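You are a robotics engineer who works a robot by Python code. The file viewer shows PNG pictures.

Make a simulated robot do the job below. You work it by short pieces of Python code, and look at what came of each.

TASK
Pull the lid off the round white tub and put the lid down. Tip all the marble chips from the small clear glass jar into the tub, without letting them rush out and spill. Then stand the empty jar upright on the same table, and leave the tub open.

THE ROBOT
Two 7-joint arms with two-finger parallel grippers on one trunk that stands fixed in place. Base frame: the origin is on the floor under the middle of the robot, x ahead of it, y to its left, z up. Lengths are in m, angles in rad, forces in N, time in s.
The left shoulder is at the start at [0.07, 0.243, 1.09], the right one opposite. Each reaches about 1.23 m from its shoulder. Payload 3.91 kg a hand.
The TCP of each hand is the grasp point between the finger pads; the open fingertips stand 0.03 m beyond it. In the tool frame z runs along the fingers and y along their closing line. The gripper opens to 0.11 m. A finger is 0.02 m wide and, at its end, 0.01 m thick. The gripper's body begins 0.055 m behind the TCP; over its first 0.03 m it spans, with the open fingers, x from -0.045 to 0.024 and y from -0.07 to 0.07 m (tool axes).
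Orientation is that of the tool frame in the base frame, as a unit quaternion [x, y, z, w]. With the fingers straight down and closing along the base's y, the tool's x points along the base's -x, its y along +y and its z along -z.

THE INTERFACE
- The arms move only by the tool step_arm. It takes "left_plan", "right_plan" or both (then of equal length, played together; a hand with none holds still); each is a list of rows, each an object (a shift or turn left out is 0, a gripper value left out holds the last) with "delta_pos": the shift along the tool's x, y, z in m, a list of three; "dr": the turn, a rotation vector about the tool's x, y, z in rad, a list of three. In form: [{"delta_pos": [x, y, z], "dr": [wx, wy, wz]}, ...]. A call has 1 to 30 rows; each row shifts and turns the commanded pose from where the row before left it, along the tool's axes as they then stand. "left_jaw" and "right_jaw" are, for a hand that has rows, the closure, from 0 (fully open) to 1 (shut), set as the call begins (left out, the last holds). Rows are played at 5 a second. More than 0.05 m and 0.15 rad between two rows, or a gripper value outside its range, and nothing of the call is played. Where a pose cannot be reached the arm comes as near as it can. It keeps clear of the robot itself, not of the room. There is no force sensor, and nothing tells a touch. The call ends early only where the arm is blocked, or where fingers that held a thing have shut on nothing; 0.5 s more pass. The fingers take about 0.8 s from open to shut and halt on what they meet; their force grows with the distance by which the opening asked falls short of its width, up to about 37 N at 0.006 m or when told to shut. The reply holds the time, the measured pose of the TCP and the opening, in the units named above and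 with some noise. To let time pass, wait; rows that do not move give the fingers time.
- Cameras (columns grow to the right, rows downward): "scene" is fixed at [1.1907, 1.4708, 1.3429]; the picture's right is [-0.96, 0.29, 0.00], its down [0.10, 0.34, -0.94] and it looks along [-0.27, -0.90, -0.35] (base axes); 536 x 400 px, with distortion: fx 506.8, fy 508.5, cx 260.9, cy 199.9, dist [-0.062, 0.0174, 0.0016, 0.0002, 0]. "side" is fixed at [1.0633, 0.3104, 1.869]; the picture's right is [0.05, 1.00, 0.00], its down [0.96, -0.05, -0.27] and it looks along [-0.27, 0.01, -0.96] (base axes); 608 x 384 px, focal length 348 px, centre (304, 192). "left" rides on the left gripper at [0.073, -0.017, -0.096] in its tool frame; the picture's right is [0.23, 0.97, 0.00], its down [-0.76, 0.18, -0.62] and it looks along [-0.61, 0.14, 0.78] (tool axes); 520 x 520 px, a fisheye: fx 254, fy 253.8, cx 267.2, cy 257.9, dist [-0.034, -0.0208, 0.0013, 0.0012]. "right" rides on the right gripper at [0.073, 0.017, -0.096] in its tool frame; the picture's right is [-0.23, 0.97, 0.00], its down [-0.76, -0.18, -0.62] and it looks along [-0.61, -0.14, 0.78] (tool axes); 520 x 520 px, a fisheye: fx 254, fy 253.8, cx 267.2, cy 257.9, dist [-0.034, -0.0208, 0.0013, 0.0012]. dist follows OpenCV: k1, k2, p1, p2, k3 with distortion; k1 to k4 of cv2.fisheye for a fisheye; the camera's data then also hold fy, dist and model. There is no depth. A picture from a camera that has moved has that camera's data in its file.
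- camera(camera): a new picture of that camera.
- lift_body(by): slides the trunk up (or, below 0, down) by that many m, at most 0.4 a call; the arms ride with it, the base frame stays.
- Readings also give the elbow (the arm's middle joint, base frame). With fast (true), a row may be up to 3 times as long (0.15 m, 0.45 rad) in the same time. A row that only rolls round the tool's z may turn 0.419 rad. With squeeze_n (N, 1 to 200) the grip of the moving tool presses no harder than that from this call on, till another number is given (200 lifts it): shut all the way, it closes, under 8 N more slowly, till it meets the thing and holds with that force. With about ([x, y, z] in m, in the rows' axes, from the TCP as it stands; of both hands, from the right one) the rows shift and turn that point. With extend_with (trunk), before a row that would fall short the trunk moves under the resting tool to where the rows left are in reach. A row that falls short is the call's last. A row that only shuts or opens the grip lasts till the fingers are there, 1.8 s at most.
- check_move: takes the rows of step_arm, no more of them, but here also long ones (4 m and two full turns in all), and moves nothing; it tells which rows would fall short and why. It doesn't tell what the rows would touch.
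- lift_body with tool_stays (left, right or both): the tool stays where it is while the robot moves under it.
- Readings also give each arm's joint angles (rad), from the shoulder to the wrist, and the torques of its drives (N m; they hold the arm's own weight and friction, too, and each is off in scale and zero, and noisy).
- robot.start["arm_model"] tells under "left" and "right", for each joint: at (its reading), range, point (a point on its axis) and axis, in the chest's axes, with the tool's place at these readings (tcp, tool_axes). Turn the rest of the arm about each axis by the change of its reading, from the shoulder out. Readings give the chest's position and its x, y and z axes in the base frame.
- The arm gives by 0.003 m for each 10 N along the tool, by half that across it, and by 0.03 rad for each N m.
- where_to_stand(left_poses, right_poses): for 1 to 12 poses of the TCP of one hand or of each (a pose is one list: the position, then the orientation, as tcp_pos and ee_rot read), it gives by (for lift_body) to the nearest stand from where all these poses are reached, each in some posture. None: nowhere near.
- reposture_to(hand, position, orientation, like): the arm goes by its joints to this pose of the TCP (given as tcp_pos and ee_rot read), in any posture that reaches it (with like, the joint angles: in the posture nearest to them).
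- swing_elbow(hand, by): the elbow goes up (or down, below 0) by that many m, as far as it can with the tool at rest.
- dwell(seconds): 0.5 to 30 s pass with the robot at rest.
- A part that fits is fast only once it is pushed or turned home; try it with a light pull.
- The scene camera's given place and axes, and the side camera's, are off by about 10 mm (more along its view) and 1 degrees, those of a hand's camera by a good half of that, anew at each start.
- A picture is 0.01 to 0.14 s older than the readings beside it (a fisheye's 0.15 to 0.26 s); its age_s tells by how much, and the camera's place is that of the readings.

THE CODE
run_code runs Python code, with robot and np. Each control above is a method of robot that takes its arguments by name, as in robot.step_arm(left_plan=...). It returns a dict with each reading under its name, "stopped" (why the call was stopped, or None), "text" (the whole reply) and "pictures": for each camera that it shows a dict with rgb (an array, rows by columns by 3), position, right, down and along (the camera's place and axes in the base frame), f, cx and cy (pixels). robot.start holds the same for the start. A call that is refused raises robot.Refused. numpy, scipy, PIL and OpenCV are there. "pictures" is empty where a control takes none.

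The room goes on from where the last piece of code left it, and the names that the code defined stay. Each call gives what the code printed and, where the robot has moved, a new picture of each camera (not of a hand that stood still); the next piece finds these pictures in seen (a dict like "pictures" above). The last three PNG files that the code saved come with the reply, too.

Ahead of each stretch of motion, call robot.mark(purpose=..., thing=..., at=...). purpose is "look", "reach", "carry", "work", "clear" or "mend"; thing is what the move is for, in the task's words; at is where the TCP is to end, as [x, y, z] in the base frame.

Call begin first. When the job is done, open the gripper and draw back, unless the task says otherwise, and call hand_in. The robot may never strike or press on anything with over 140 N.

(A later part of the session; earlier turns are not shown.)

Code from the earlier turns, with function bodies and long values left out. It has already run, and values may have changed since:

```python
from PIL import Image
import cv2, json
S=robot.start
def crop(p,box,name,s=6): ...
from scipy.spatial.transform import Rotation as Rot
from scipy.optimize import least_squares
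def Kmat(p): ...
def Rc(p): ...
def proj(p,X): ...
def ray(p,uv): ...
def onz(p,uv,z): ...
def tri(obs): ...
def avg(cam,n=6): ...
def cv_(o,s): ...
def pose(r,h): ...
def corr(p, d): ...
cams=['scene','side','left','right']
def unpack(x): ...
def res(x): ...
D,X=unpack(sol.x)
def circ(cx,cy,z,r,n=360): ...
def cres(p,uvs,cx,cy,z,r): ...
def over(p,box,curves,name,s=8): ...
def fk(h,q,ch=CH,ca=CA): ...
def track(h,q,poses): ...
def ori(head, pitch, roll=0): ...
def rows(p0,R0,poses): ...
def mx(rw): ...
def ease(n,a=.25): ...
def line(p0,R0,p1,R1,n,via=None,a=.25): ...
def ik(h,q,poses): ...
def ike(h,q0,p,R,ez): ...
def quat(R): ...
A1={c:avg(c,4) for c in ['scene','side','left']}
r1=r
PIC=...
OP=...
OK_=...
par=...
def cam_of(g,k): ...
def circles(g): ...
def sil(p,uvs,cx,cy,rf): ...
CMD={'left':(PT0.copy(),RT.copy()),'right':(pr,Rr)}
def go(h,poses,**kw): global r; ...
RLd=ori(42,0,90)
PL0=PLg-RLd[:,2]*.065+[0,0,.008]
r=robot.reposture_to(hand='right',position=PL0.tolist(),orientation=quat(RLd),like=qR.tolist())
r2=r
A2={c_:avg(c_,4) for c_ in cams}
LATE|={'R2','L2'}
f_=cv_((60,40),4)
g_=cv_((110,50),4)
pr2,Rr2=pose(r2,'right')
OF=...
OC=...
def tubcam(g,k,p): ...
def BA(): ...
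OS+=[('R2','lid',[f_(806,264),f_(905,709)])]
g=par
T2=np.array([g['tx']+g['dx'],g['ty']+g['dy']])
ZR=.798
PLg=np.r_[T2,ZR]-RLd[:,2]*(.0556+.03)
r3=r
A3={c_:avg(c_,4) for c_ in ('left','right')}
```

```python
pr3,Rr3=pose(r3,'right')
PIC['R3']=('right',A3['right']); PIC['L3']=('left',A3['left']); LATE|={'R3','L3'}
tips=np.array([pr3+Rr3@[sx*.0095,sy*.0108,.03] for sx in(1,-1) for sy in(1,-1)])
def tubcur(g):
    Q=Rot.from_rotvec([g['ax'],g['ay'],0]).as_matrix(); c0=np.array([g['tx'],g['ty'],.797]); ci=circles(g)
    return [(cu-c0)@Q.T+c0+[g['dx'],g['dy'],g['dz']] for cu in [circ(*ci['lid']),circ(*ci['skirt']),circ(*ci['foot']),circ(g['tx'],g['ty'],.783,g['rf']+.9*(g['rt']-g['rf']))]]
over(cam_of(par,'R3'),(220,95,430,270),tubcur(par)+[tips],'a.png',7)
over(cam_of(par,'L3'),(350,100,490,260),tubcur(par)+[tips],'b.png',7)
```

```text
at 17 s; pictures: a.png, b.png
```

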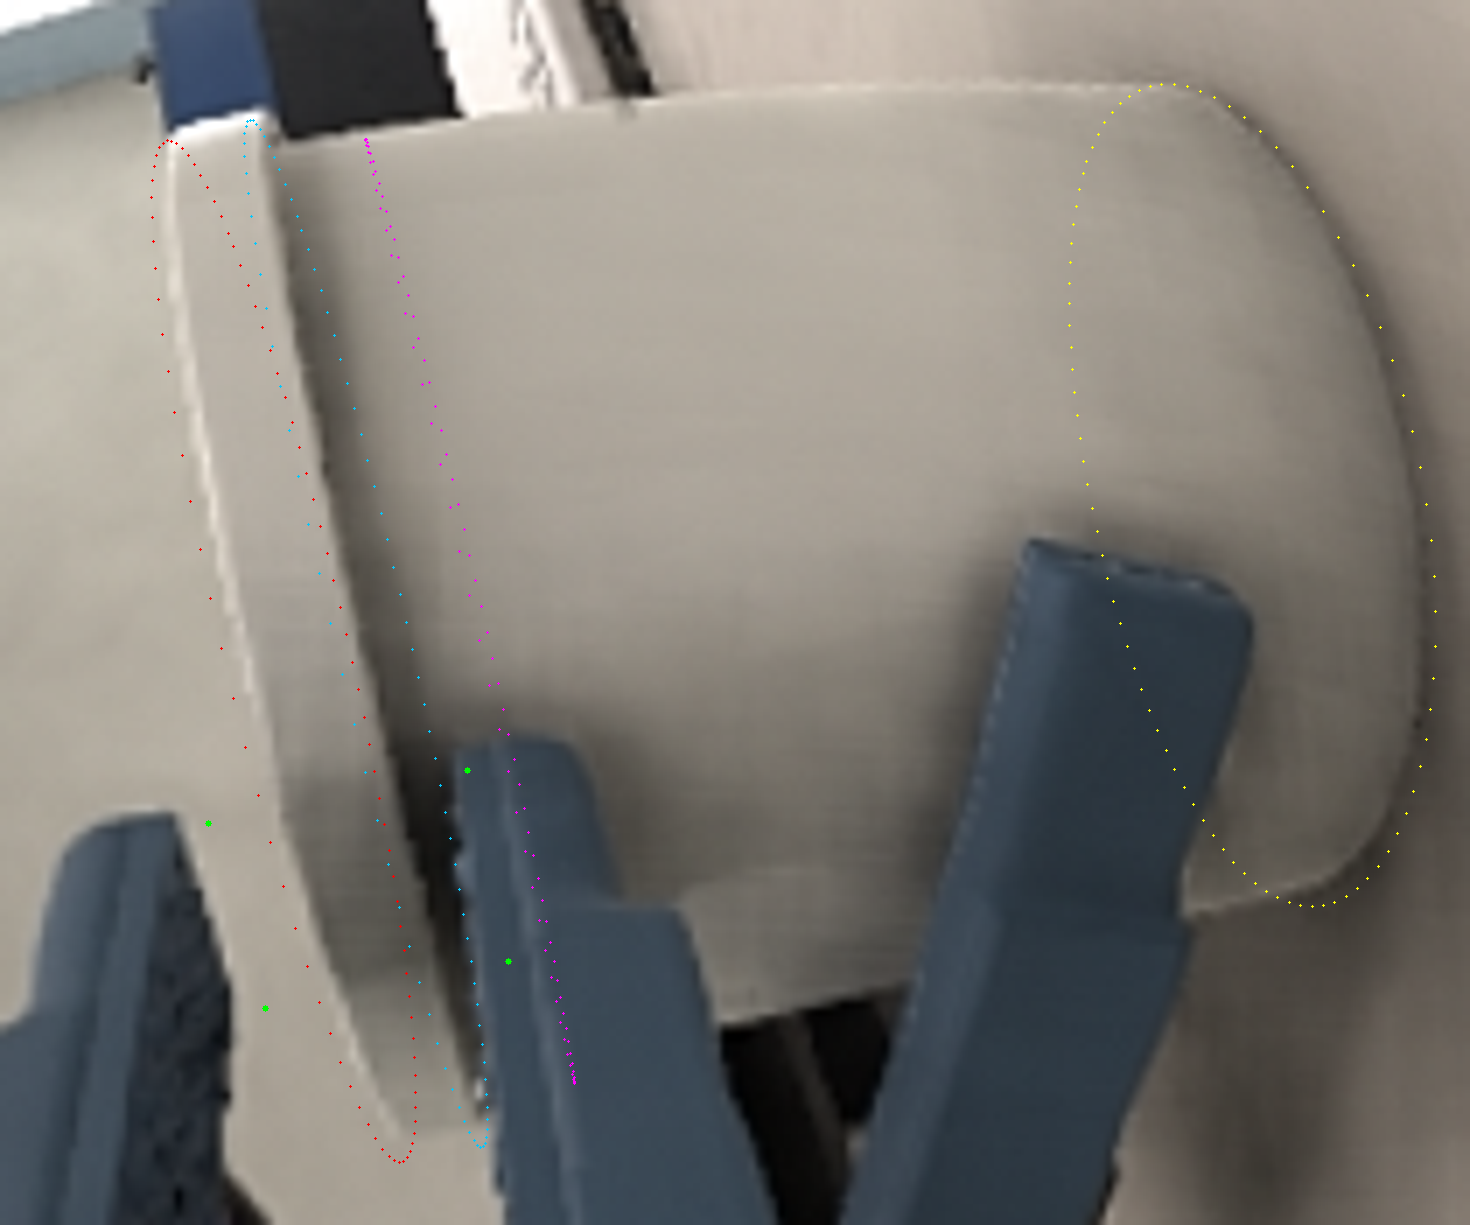

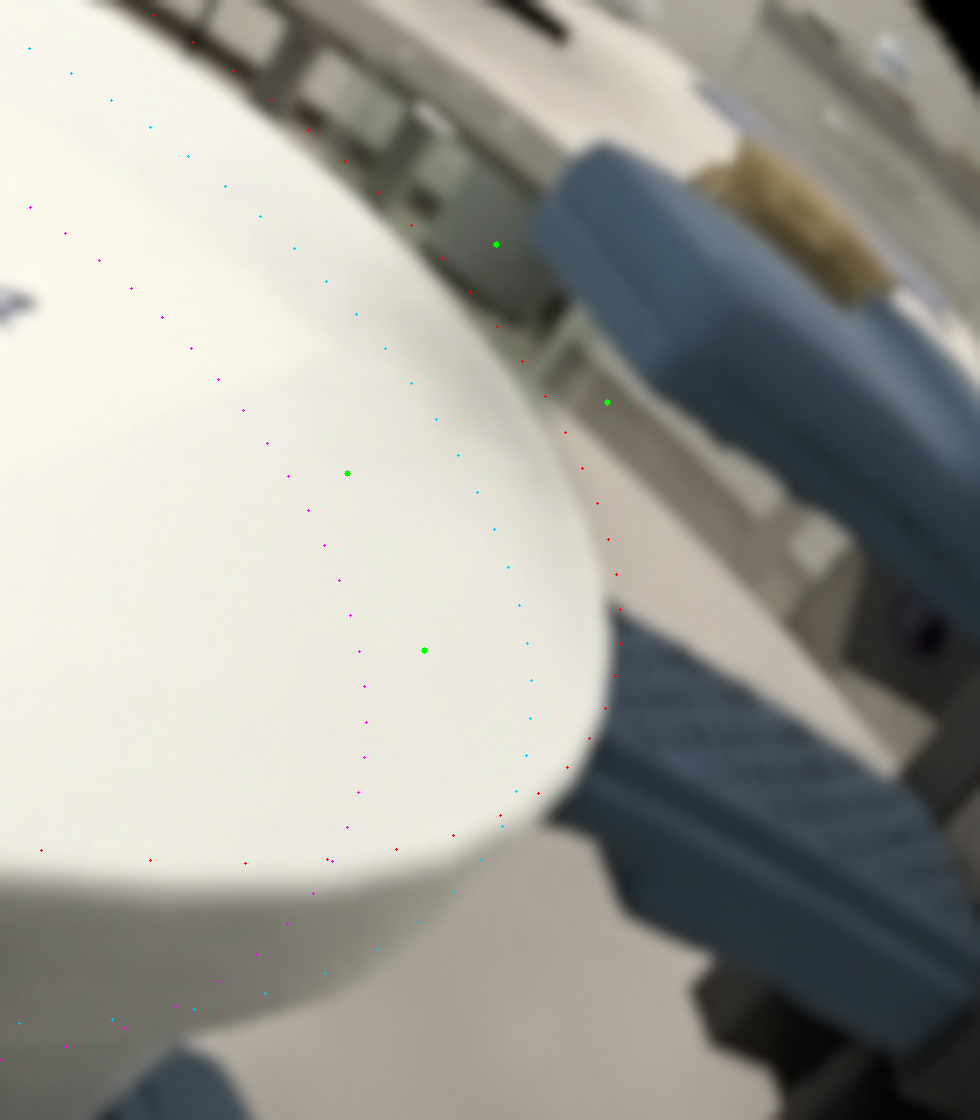

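```python
def cam2tool(h,p):
    p0=S['pictures'][h]; t0,R0=pose(S,h); Rct=R0.T@Rc(p0).T; tc=R0.T@(p0['position']-t0)
    R=Rot.from_matrix(Rc(p).T@Rct.T).as_matrix(); return p['position']-R@tc,R
for nme,p,rd,h in(('R2',A2['right'],r2,'right'),('R3',A3['right'],r3,'right'),('seenR',seen['right'],r3,'right'),('L1',A1['left'],r1,'left'),('L2',A2['left'],r2,'left'),('L3',A3['left'],r3,'left')):
    t,R=cam2tool(h,p); t1,R1=pose(rd,h); print(nme,t,(t-t1)*1e3,Rot.from_matrix(R1.T@R).as_rotvec())
d=np.dstack([A2['left']['rgb'].mean(2),A3['left']['rgb'].mean(2),A3['left']['rgb'].mean(2)]).astype(np.uint8)
crop({'rgb':d},(60,20,480,330),'a.png',3)
print(robot.camera(camera='right').keys())
```

```text
R2 [0.8373 0.2612 0.806 ] [0.7743 1.0709 0.65  ] [-0.0009  0.0005 -0.0035]
R3 [0.8847 0.3055 0.7989] [ 1.4791 -0.7147  1.7185] [0.0008 0.0009 0.0002]
seenR [0.8847 0.3055 0.7989] [ 1.4791 -0.7147  1.7185] [0.0008 0.0009 0.0002]
L1 [0.8568 0.4524 0.7927] [ 0.8407 -0.2227  0.3877] [-0.0003 -0.0016 -0.0013]
L2 [0.9349 0.3751 0.7337] [-1.1876  1.3006 -0.6819] [-0.0007 -0.001  -0.0032]
L3 [0.9349 0.3752 0.7336] [-1.1887  1.2978 -0.6805] [-0.0006 -0.001  -0.0033]
dict_keys(['stopped', 'text', 'taken', 'pictures'])
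at 17 s; pictures: a.png
```

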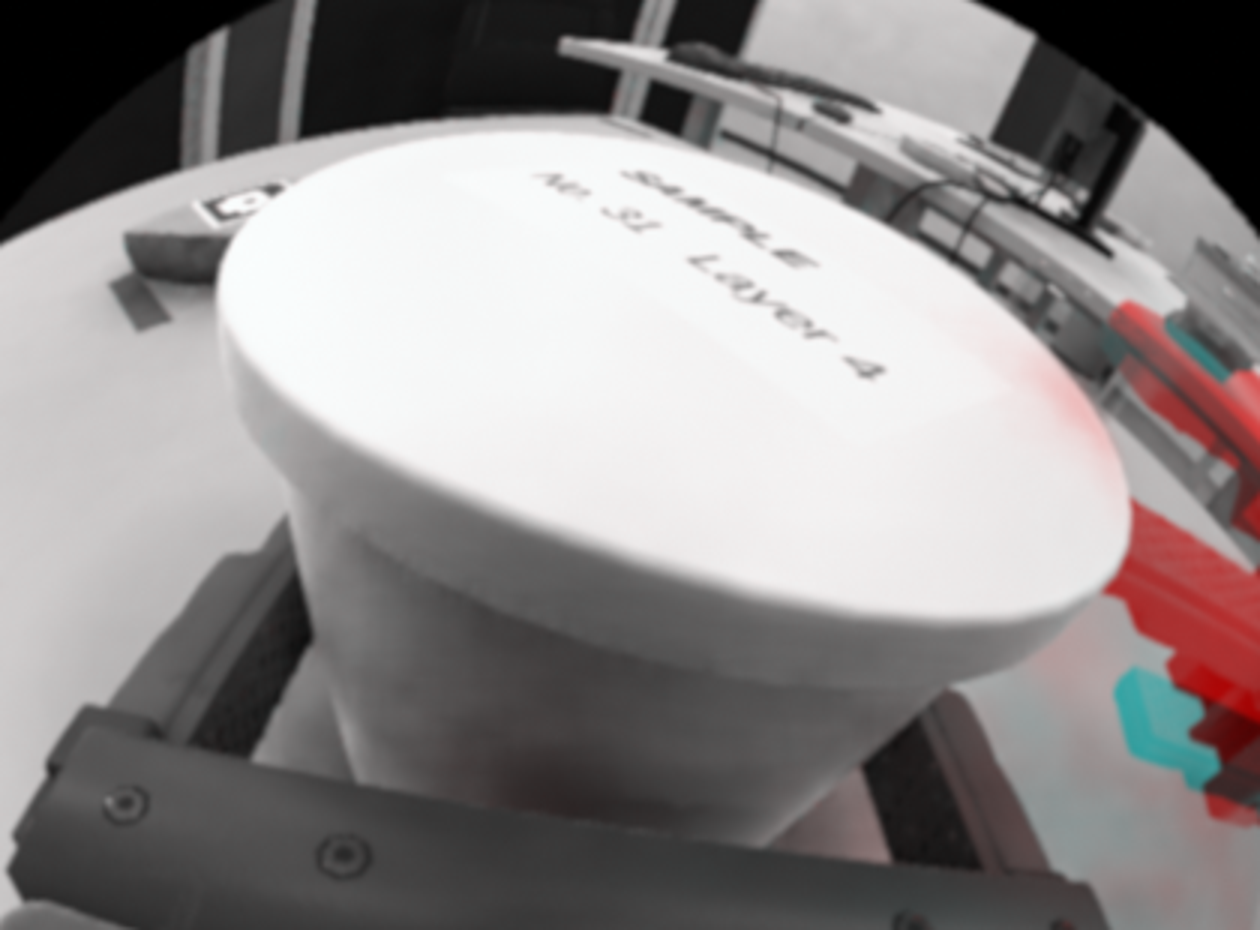

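```python
MT={}
for h,lst in(('right',[(S['pictures']['right'],S),(A2['right'],r2),(A3['right'],r3)]),('left',[(S['pictures']['left'],S),(A1['left'],r1),(A2['left'],r2),(A3['left'],r3)])):
    ts=[pose(rd,h)[1].T@(p['position']-pose(rd,h)[0]) for p,rd in lst]; Rs=Rot.from_matrix([pose(rd,h)[1].T@Rc(p).T for p,rd in lst]).mean().as_matrix()
    print(h,np.mean(ts,0),Rs.T); MT[h]=(np.mean(ts,0),Rs)
M=np.diag([1,-1,1.]); tcm=(MT['right'][0]+M@MT['left'][0])/2; Rm=Rot.from_matrix([MT['right'][1],M@MT['left'][1]@np.diag([-1,1,1.])]).mean().as_matrix()
tcm=np.clip(tcm,[.0726,.0166,-.0964],[.0734,.0174,-.0956]); print(tcm,Rm.T)
MT={'right':(tcm,Rm),'left':(M@tcm,M@Rm@np.diag([-1,1,1.]))}
def cam2tool(h,p):
    R=Rot.from_matrix(Rc(p).T@MT[h][1].T).as_matrix(); return p['position']-R@MT[h][0],R
TP={k:cam2tool(*PIC[k]) for k in PIC if PIC[k][0] in('left','right')}
OF=[(k,TP['R2' if k=='L2' else k],sx,y,uv) for k,_,sx,y,uv in OF]
h_=cv_((220,95),7); i_=cv_((350,100),7); j_=cv_((210,150),8)
OF+=[('R3',TP['R3'],1,-.011,j_(280,487)),('R3',TP['R3'],1,.011,j_(598,420)),('R3',TP['R3'],-1,-.011,j_(347,690)),('L3',TP['R3'],1,-.011,i_(527,232)),('L3',TP['R3'],-1,-.011,i_(645,385))]
OC+=[('R3','lid',[h_(166,250),h_(203,500),h_(262,750),h_(345,1030)]),('L3','lid',[g_(89,270),g_(200,120),g_(350,70),g_(520,54),g_(800,100),g_(1000,188),g_(1170,318),g_(1280,460),g_(1309,570)]),('R3','foot',[h_(1300,190),h_(1390,380),h_(1422,620),h_(1395,810)])]
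OS+=[('R3','lid',[h_(215,118),h_(440,1131)]),('R3','tub',[h_(300,139),h_(450,118),h_(630,100),h_(900,82),h_(1100,86),h_(730,1025),h_(850,1000),h_(1250,900)])]
BA()
def rel(tp):
    g=par; Q=Rot.from_rotvec([g['ax'],g['ay'],0]).as_matrix(); c0=np.array([g['tx'],g['ty'],.797]); t,R=tp
    c=c0+[g['dx'],g['dy'],g['dz']]+Q@[0,0,g['zl']-g['hs']/2-.797]
    e_=c+Q@(-np.r_[R[:2,2],0]*g['rl']); print('tool',t,'lid centre in tool',R.T@(c-t),'rim mid in tool',R.T@(e_-t),'lid normal',R.T@Q[:,2])
rel(TP['R3'])
```

```text
right [ 0.0729  0.0172 -0.0952] [[-0.2272  0.9738  0.0006]
 [-0.76   -0.1769 -0.6254]
 [-0.6089 -0.1426  0.7803]]
left [ 0.0724 -0.0167 -0.0953] [[ 0.2273  0.9738 -0.0003]
 [-0.7608  0.1774 -0.6242]
 [-0.6078  0.1421  0.7813]]
[ 0.0727  0.017  -0.0956] [[-0.2273  0.9738  0.0005]
 [-0.7604 -0.1772 -0.6248]
 [-0.6084 -0.1423  0.7808]]
cost 105.47286657980491 418
{'zt': (0.6933, 0.0006), 'zu': (0.7237, 0.001), 'tx': (0.9483, 0.0004), 'ty': (0.3621, 0.0005), 'zl': (0.803, 0.0004), 'rl': (0.0585, 0.0002), 'hs': (0.0086, 0.0001), 'rf': (0.049, 0.0002), 'rt': (0.0544, 0.0002), 'jx': (0.9486, 0.0007), 'jy': (0.1137, 0.0013), 'jz': (0.7826, 0.0018), 'jrt': (0.0322, 0.0013), 'jr': (0.0298, 0.0004), 'fw': (0.0094, 0.0001), 'fz': (0.0289, 0.0004), 'fx': (0.0001, 0.0003), 'C1x': (0.7431, 0.001), 'C1y': (-0.084, 0.0011), 'C2x': (0.743, 0.0009), 'C2y': (0.6091, 0.001), 'dx': (0.0001, 0.0004), 'dy': (0.0011, 0.0005), 'dz': (-0.0022, 0.0004), 'ax': (-0.0107, 0.0025), 'ay': (0.005, 0.0022)}
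scene [-0.0001  0.0054  0.0268 -0.0067  0.0101 -0.0049]
side [ 0.0014  0.0011  0.0003 -0.0057  0.0001 -0.0098]
left [ 0.0019  0.0044 -0.0038 -0.0112  0.008   0.0016]
right [-0.0012  0.0027 -0.003   0.0005  0.0057  0.0029]
('right', 'T3') [-0.4 -1.6]
('right', 'U3') [-1.8  1.4]
('scene', 'tip') [-0.   1.6]
('L1', 'pad') [1.8 0.4]
('R2', 'pad') [-1.7 -0.4]
('R2', 'pad') [-2.1  0.2]
('L2', 'pad') [ 3.7 -0.8]
('L3', 'pad') [-2.2  1. ]
('L1', 'lid') [ 1.   0.4 -0.4 -0.8 -1.8  0.  -0.6 -0.1 -0.5 -1.1 -0.2]
('L2', 'lid') [-1.8 -0.3 -0.7  0.3  1.1  1.  -0.1  0.6  0.6]
('R2', 'lid') [-0.1 -2.7 -1.9 -0.6]
('L1', 'stub') [-1.3 -0.4  0.6  1.2  2.6  0.6 -0.8]
('scene', 'prior') [-0.   0.8  1.8 -0.6  0.8 -0.4]
('left', 'prior') [ 0.5  1.1 -0.6 -1.6  1.1  0.2]
f [-1.1 -2.2  0.3]
tool [0.8843 0.3055 0.7979] lid centre in tool [-0.0001  0.001   0.0862] rim mid in tool [-0.0001  0.0006  0.0277] lid normal [-0.0061 -1.      0.0058]
at 17 s; pictures: none, as the robot has not moved
```

```python
PLg=PLg+RLd[:,2]*.0026+[0,0,-.0003]
robot.mark(purpose='reach',thing='lid',at=PLg.tolist())
go('right',line(*CMD['right'],PLg,RLd,2))
B4={c_:avg(c_,3) for c_ in ('left','right')}
go('right',[CMD['right']],right_jaw=1,squeeze_n=15)
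A4={c_:avg(c_,3) for c_ in ('left','right')}
rel(cam2tool('right',B4['right'])); rel(cam2tool('right',A4['right'])); print([cam2tool('left',k['left'])[0] for k in (A3,B4,A4)])
def strip(ps,box,name,s=5):
    ims=[Image.fromarray(p['rgb']).crop(box) for p in ps]; Image.fromarray(np.hstack([np.array(im.resize((im.width*s,im.height*s),Image.BICUBIC)) for im in ims])).save(name)
strip([B4['right'],A4['right']],(210,150,350,290),'a.png'); strip([B4['left'],A4['left']],(350,100,490,260),'b.png')
```

```text
t 18.1 stopped None pos [0.8862 0.3066 0.7979] err mm [ 0.1 -0.5  0.2] rot err [-0.006  0.001  0.   ] gap 0.0218 
 q [1.208, 0.155, -1.621, 1.426, -0.581, -0.592, 0.278] tau [47.01, -3.54, 16.67, 6.44, -0.95, -0.1, -0.12] elbow [0.5718, -0.2909, 0.8983]
t 19.4 stopped None pos [0.8849 0.3058 0.7976] err mm [-1.2 -1.3 -0.1] rot err [-0.005  0.001 -0.002] gap 0.0089 
 q [1.206, 0.155, -1.62, 1.426, -0.581, -0.592, 0.276] tau [49.04, -4.41, 18.15, 7.2, -1.15, -0.2, -0.07] elbow [0.5718, -0.2909, 0.8983]
tool [0.8861 0.3067 0.7983] lid centre in tool [-0.0005  0.0012  0.0841] rim mid in tool [-0.0005  0.001   0.0255] lid normal [-0.0044 -1.      0.0041]
tool [0.8858 0.3069 0.7976] lid centre in tool [-0.      0.0006  0.0842] rim mid in tool [-0.      0.0003  0.0256] lid normal [-0.0024 -1.      0.0039]
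[array([0.9353, 0.3742, 0.7336]), array([0.9368, 0.3734, 0.7334]), array([0.9363, 0.3745, 0.7328])]
at 19 s; pictures: scene, right, side, a.png, b.png
```

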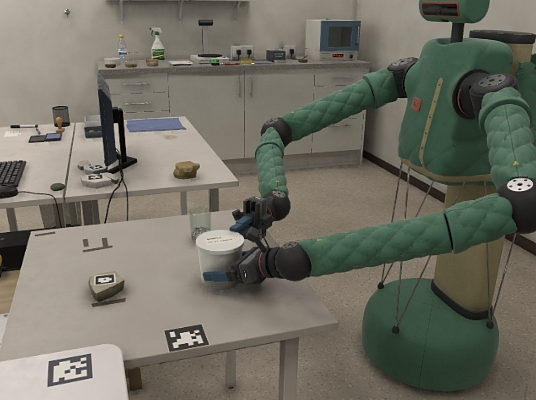

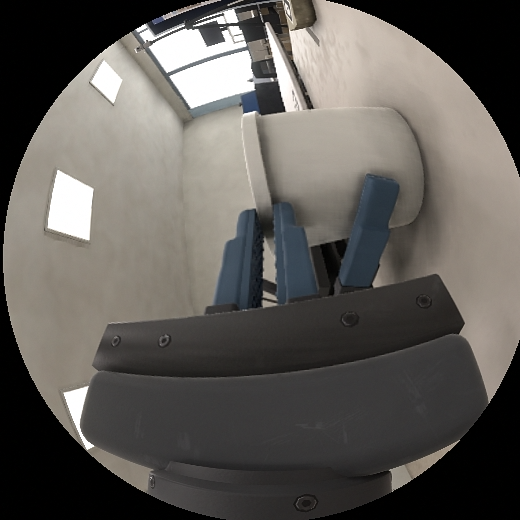

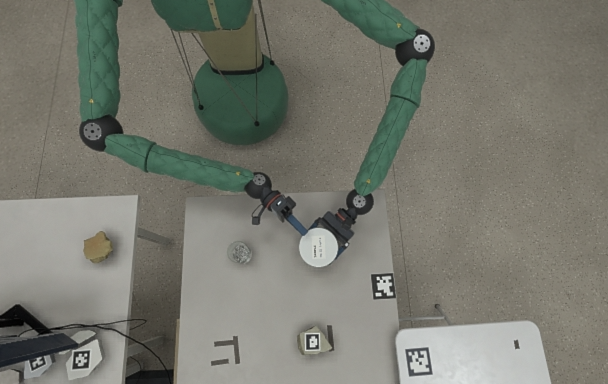

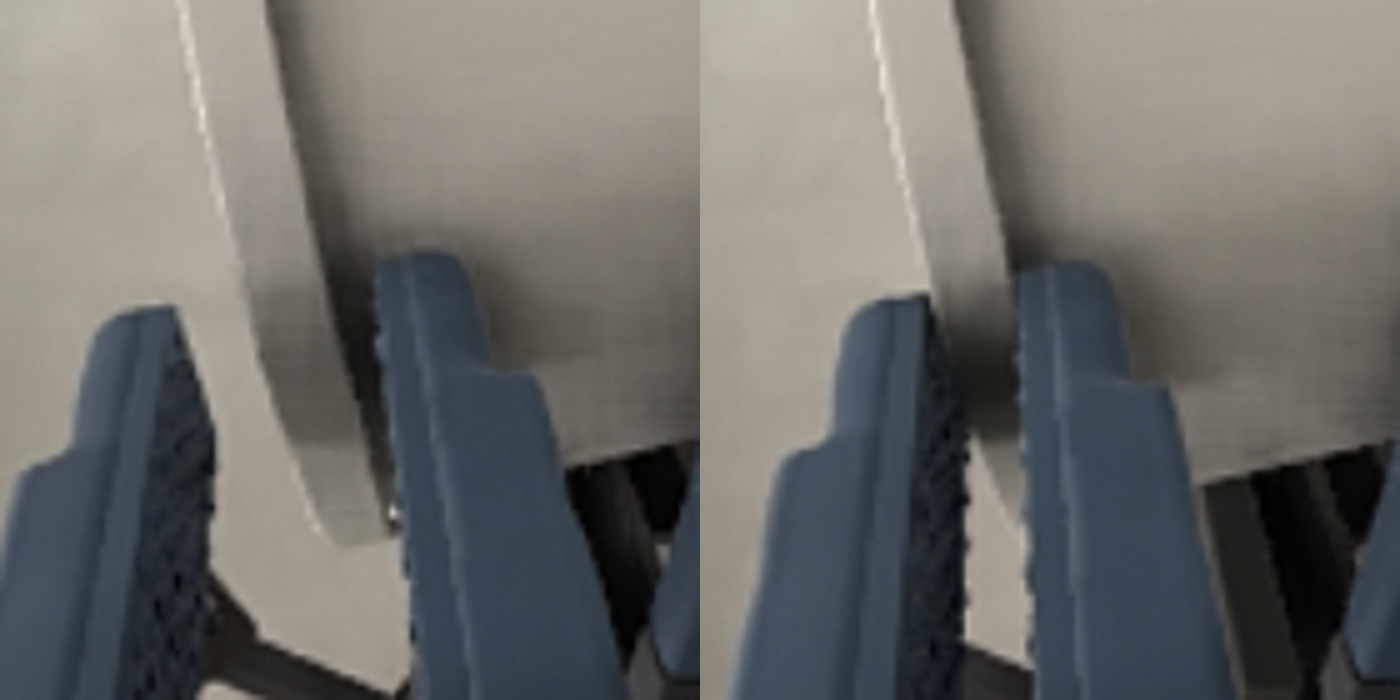

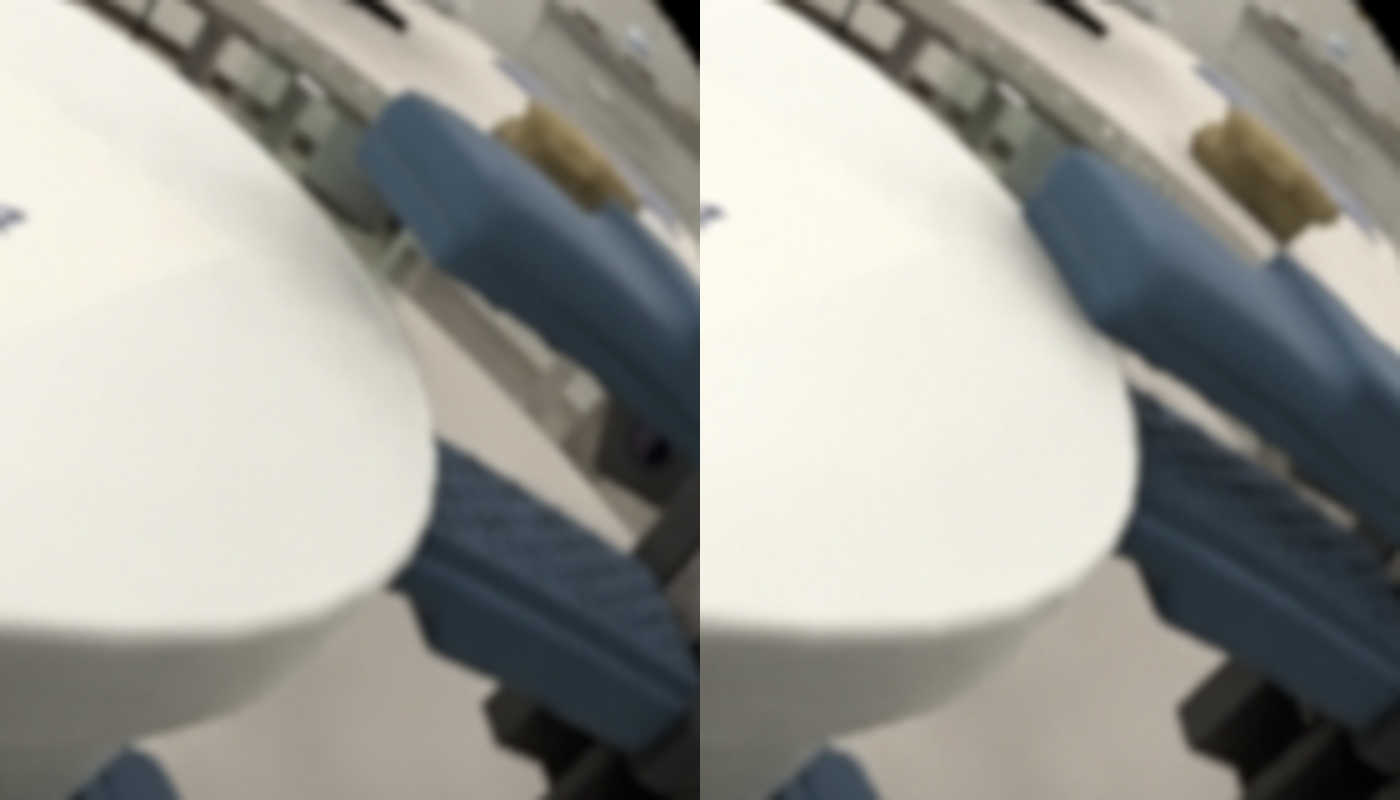

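```python
cl=cam_of(par,'L3'); zl=par['zl']+par['dz']+.0005
crop(A4['left'],(390,115,460,195),'a.png',14)
k_=lambda u,v:cv_((350,100),5)(u-700,v)
T2=np.array([par['tx']+par['dx'],par['ty']+par['dy']])
for uv in [k_(1024,215),k_(1098,326),k_(900,95),k_(1000,185),k_(1128,385),k_(1138,460)]:
    q=onz(cl,uv,zl)[0]; print(q,np.hypot(*(q[:2]-T2)),(q[:2]-T2)@RLd[:2,2])
def shift(p,q,box):
    x0,y0,x1,y1=box; A=p['rgb'][y0:y1,x0:x1].mean(2).astype(np.float32); B=q['rgb'][y0:y1,x0:x1].mean(2).astype(np.float32)
    return cv2.findTransformECC(A,B,np.eye(2,3,dtype=np.float32),cv2.MOTION_TRANSLATION)[1][:,2]
for k in (A3,B4,A4): print(shift(A2['left'],k['left'],(285,102,345,150)),shift(A2['left'],k['left'],(95,85,128,135)))
```

```text
[0.9136 0.3175 0.8013] 0.05738404877729863 -0.056376914530478626
[0.901  0.3302 0.8013] 0.05767068041823677 -0.05722234701327051
[0.9325 0.3091 0.8013] 0.056369456366741316 -0.04799167045692902
[0.9178 0.3141 0.8013] 0.05784417364122105 -0.05558807020879006
[0.8959 0.337  0.8013] 0.05865094797400906 -0.05650429169557003
[0.8917 0.349  0.8013] 0.05838336683455905 -0.05157185799874526
[-0.0088  0.0021] [ 0.1213 -0.0172]
[-0.0317 -0.0046] [ 0.3053 -0.1176]
[-0.7163 -1.5028] [ 0.4228 -0.3927]
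at 19 s; pictures: a.png
```

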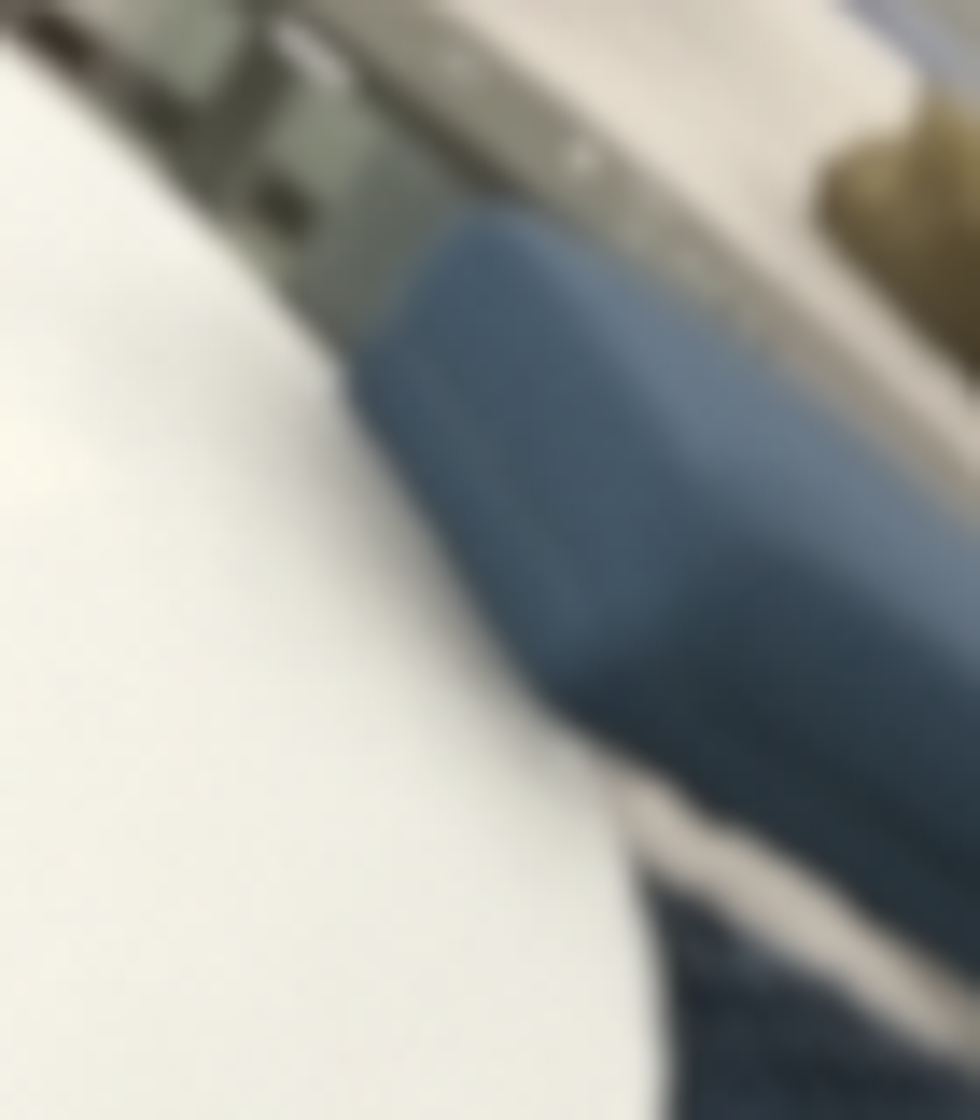

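```python
P1=PLg+[0,0,.012]
robot.mark(purpose='work',thing='lid',at=P1.tolist())
go('right',line(*CMD['right'],P1,RLd,7))
A5={c_:avg(c_,3) for c_ in ('left','right')}
print(r['left_finger_gap'],r['left_tcp_pos'],r['left_joint torques'])
strip([A4['right'],A5['right']],(210,90,440,290),'a.png',3); strip([A4['left'],A5['left']],(100,30,490,330),'b.png',2)
```

```text
t 21.3 stopped None pos [0.8853 0.3067 0.8092] err mm [-0.8 -0.4 -0.5] rot err [-0.002 -0.     0.004] gap 0.0135 
 q [1.215, 0.157, -1.614, 1.436, -0.567, -0.593, 0.269] tau [46.03, -4.4, 17.43, 6.34, -1.07, 0.18, -0.02] elbow [0.579, -0.291, 0.8981]
0.1014 [0.9362, 0.3743, 0.7343] [37.29, 11.85, 16.94, 3.62, -0.06, 0.52, -0.15]
at 21 s; pictures: scene, right, side, a.png, b.png
```

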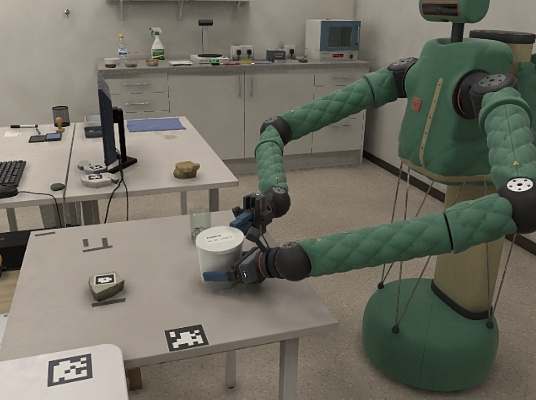

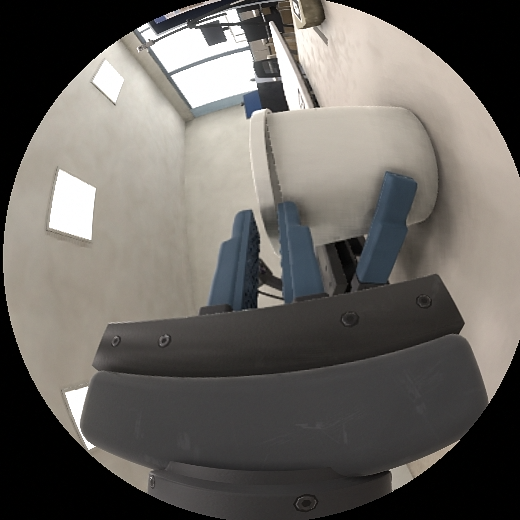

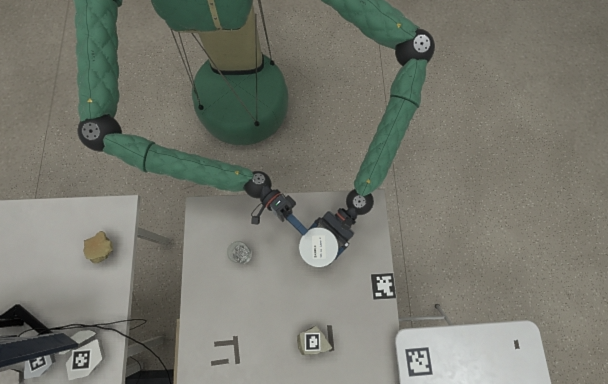

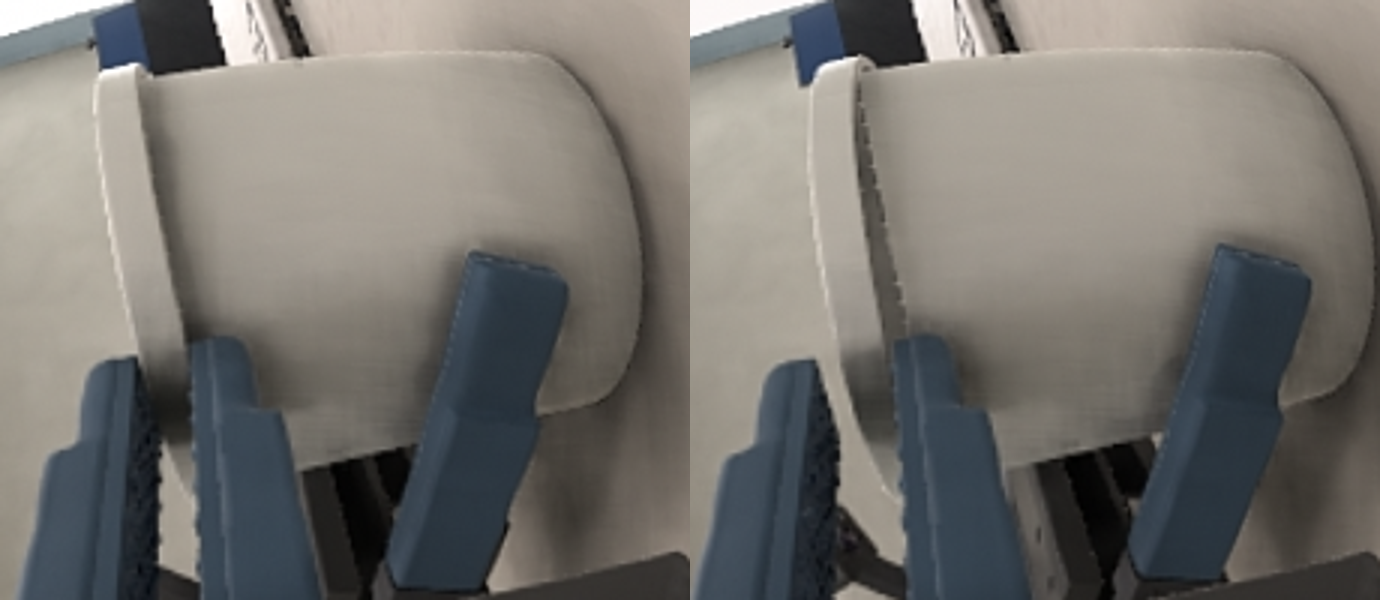

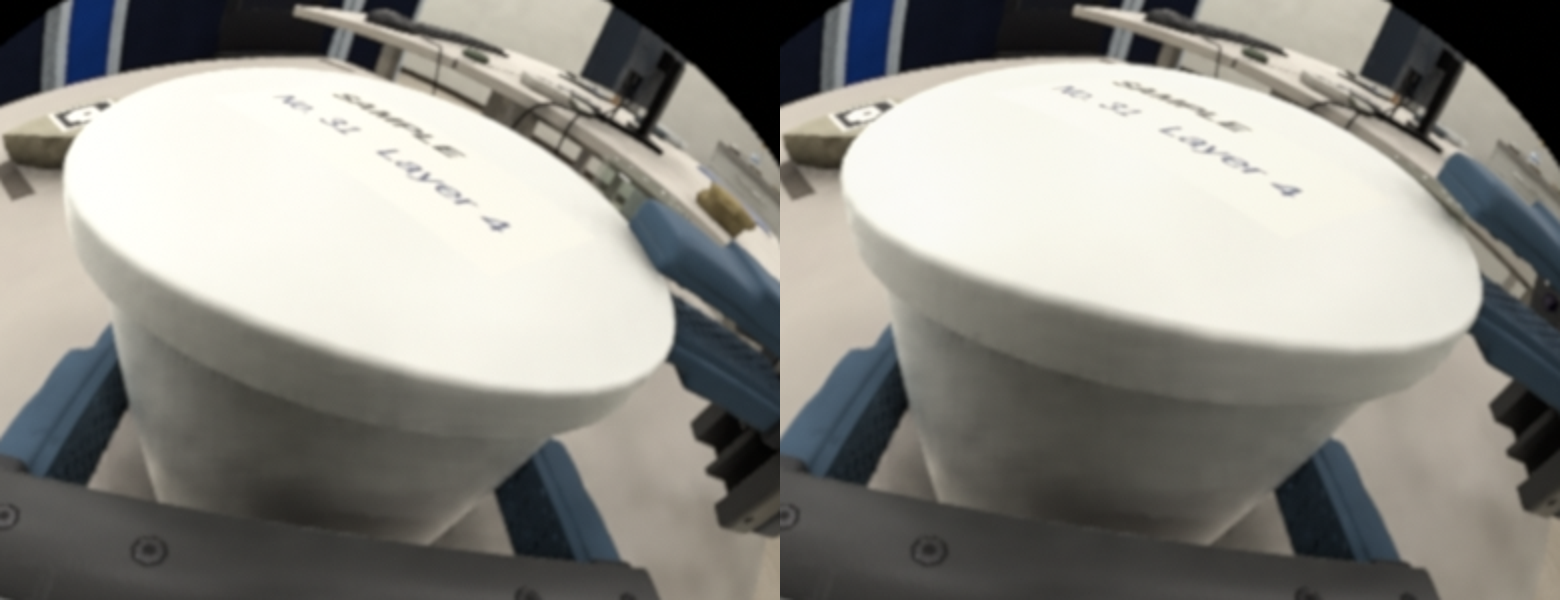

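```python
crop(A5['right'],(225,150,335,280),'a.png',9)
crop(A5['left'],(380,90,500,250),'b.png',7)
print(r['text'])
```

```text
time_s: 21.3
left_tcp_pos: [0.9362, 0.3743, 0.7343]
left_ee_rot: [0.748, -0.307, 0.543, 0.228]
left_finger_gap: 0.1014
left_joint angles: [1.127, 1.011, -1.468, 1.459, -0.295, 0.304, -1.581]
left_joint torques: [37.29, 11.85, 16.94, 3.62, -0.06, 0.52, -0.15]
left_elbow: [0.3617, 0.6781, 0.9563]
right_tcp_pos: [0.8853, 0.3067, 0.8092]
right_ee_rot: [-0.646, 0.289, -0.286, 0.646]
right_finger_gap: 0.0135
right_joint angles: [1.215, 0.157, -1.614, 1.436, -0.567, -0.593, 0.269]
right_joint torques: [46.03, -4.4, 17.43, 6.34, -1.07, 0.18, -0.02]
right_elbow: [0.579, -0.291, 0.8981]
right joints allow a turn about the tool's z of: [3.316, -4.189]
trunk travel left (down, up): [-0.535, 0.405]
chest position: [0.0115, 0.0053, 1.09]
chest axes: [[0.9999, -0.0001, -0.0103], [0.0, 1.0, -0.0042], [0.0103, 0.0042, 0.9999]]
at 21 s; pictures: a.png, b.png
```

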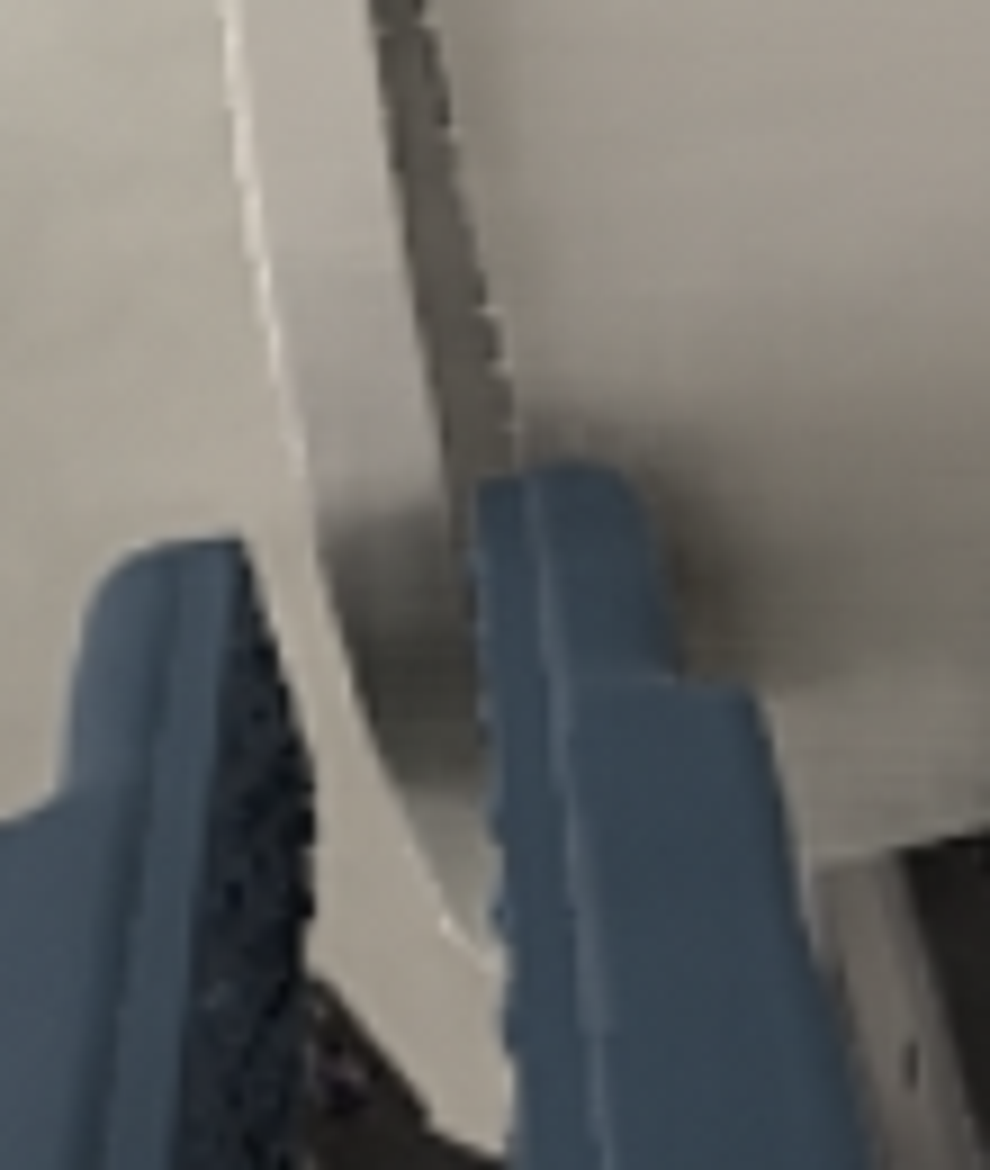

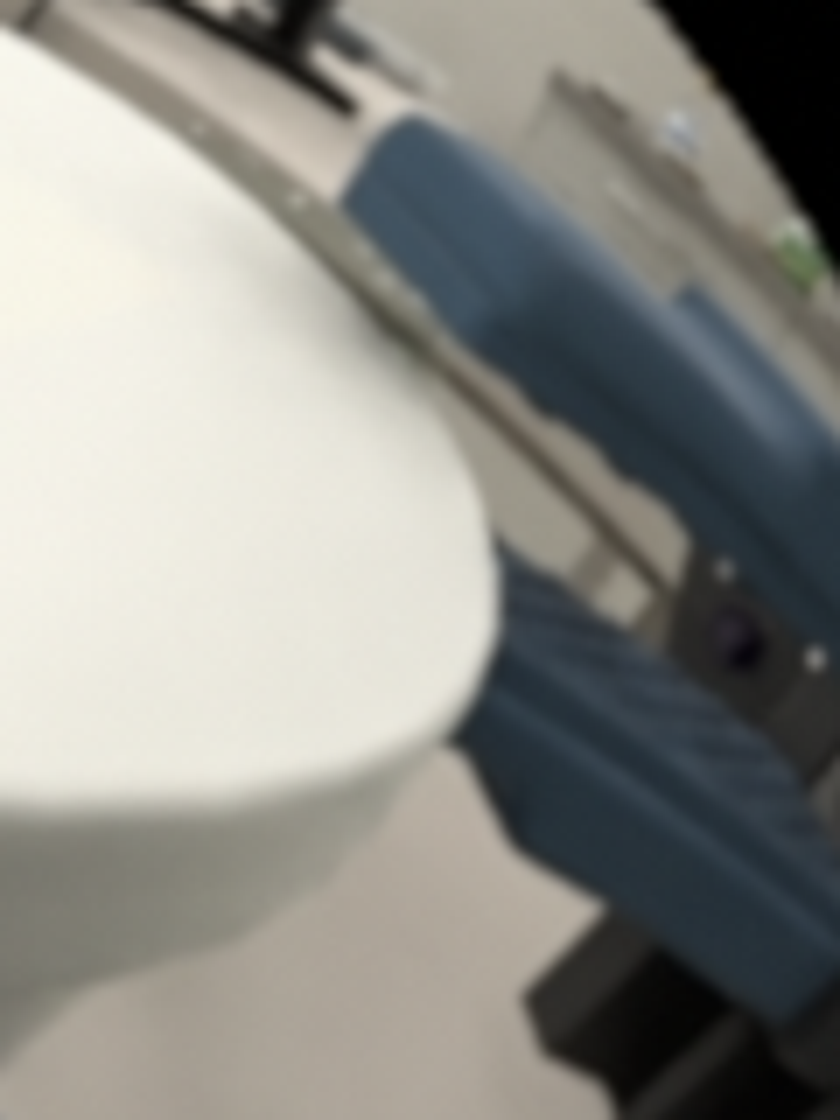

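```python
tip=np.array([0,.00675,.03]); R2_=ori(42,6,90); P2=P1+RLd@tip-R2_@tip
robot.mark(purpose='work',thing='lid',at=P2.tolist())
go('right',line(*CMD['right'],P2,R2_,4),right_jaw=.875)
B6={c_:avg(c_,3) for c_ in ('left','right')}
go('right',[CMD['right']],right_jaw=1,squeeze_n=15)
A6={c_:avg(c_,3) for c_ in ('left','right')}
print(r['left_finger_gap'],r['left_tcp_pos'],r['left_joint torques'])
strip([B6['right'],A6['right']],(210,90,350,290),'a.png',5); strip([B6['left'],A6['left']],(370,80,500,250),'b.png',5)
```

```text
t 22.5 stopped None pos [0.8874 0.3076 0.8127] err mm [ 0.7 -0.1 -0.1] rot err [ 0.001 -0.    -0.003] gap 0.0135 
 q [1.3, 0.155, -1.688, 1.454, -0.354, -0.606, 0.183] tau [45.18, -3.0, 17.68, 5.09, -1.36, -0.02, 0.0] elbow [0.5908, -0.2916, 0.9415]
t 23.0 stopped None pos [0.8861 0.3069 0.8134] err mm [-0.6 -0.8  0.6] rot err [-0.003  0.003 -0.005] gap 0.0087 
 q [1.306, 0.157, -1.691, 1.457, -0.346, -0.607, 0.18] tau [47.49, -2.85, 17.76, 5.61, -0.96, 0.05, -0.07] elbow [0.5907, -0.2894, 0.9417]
0.1014 [0.936, 0.3738, 0.7343] [38.47, 12.69, 16.72, 2.41, 0.14, -0.08, -0.17]
at 23 s; pictures: scene, right, side, a.png, b.png
```

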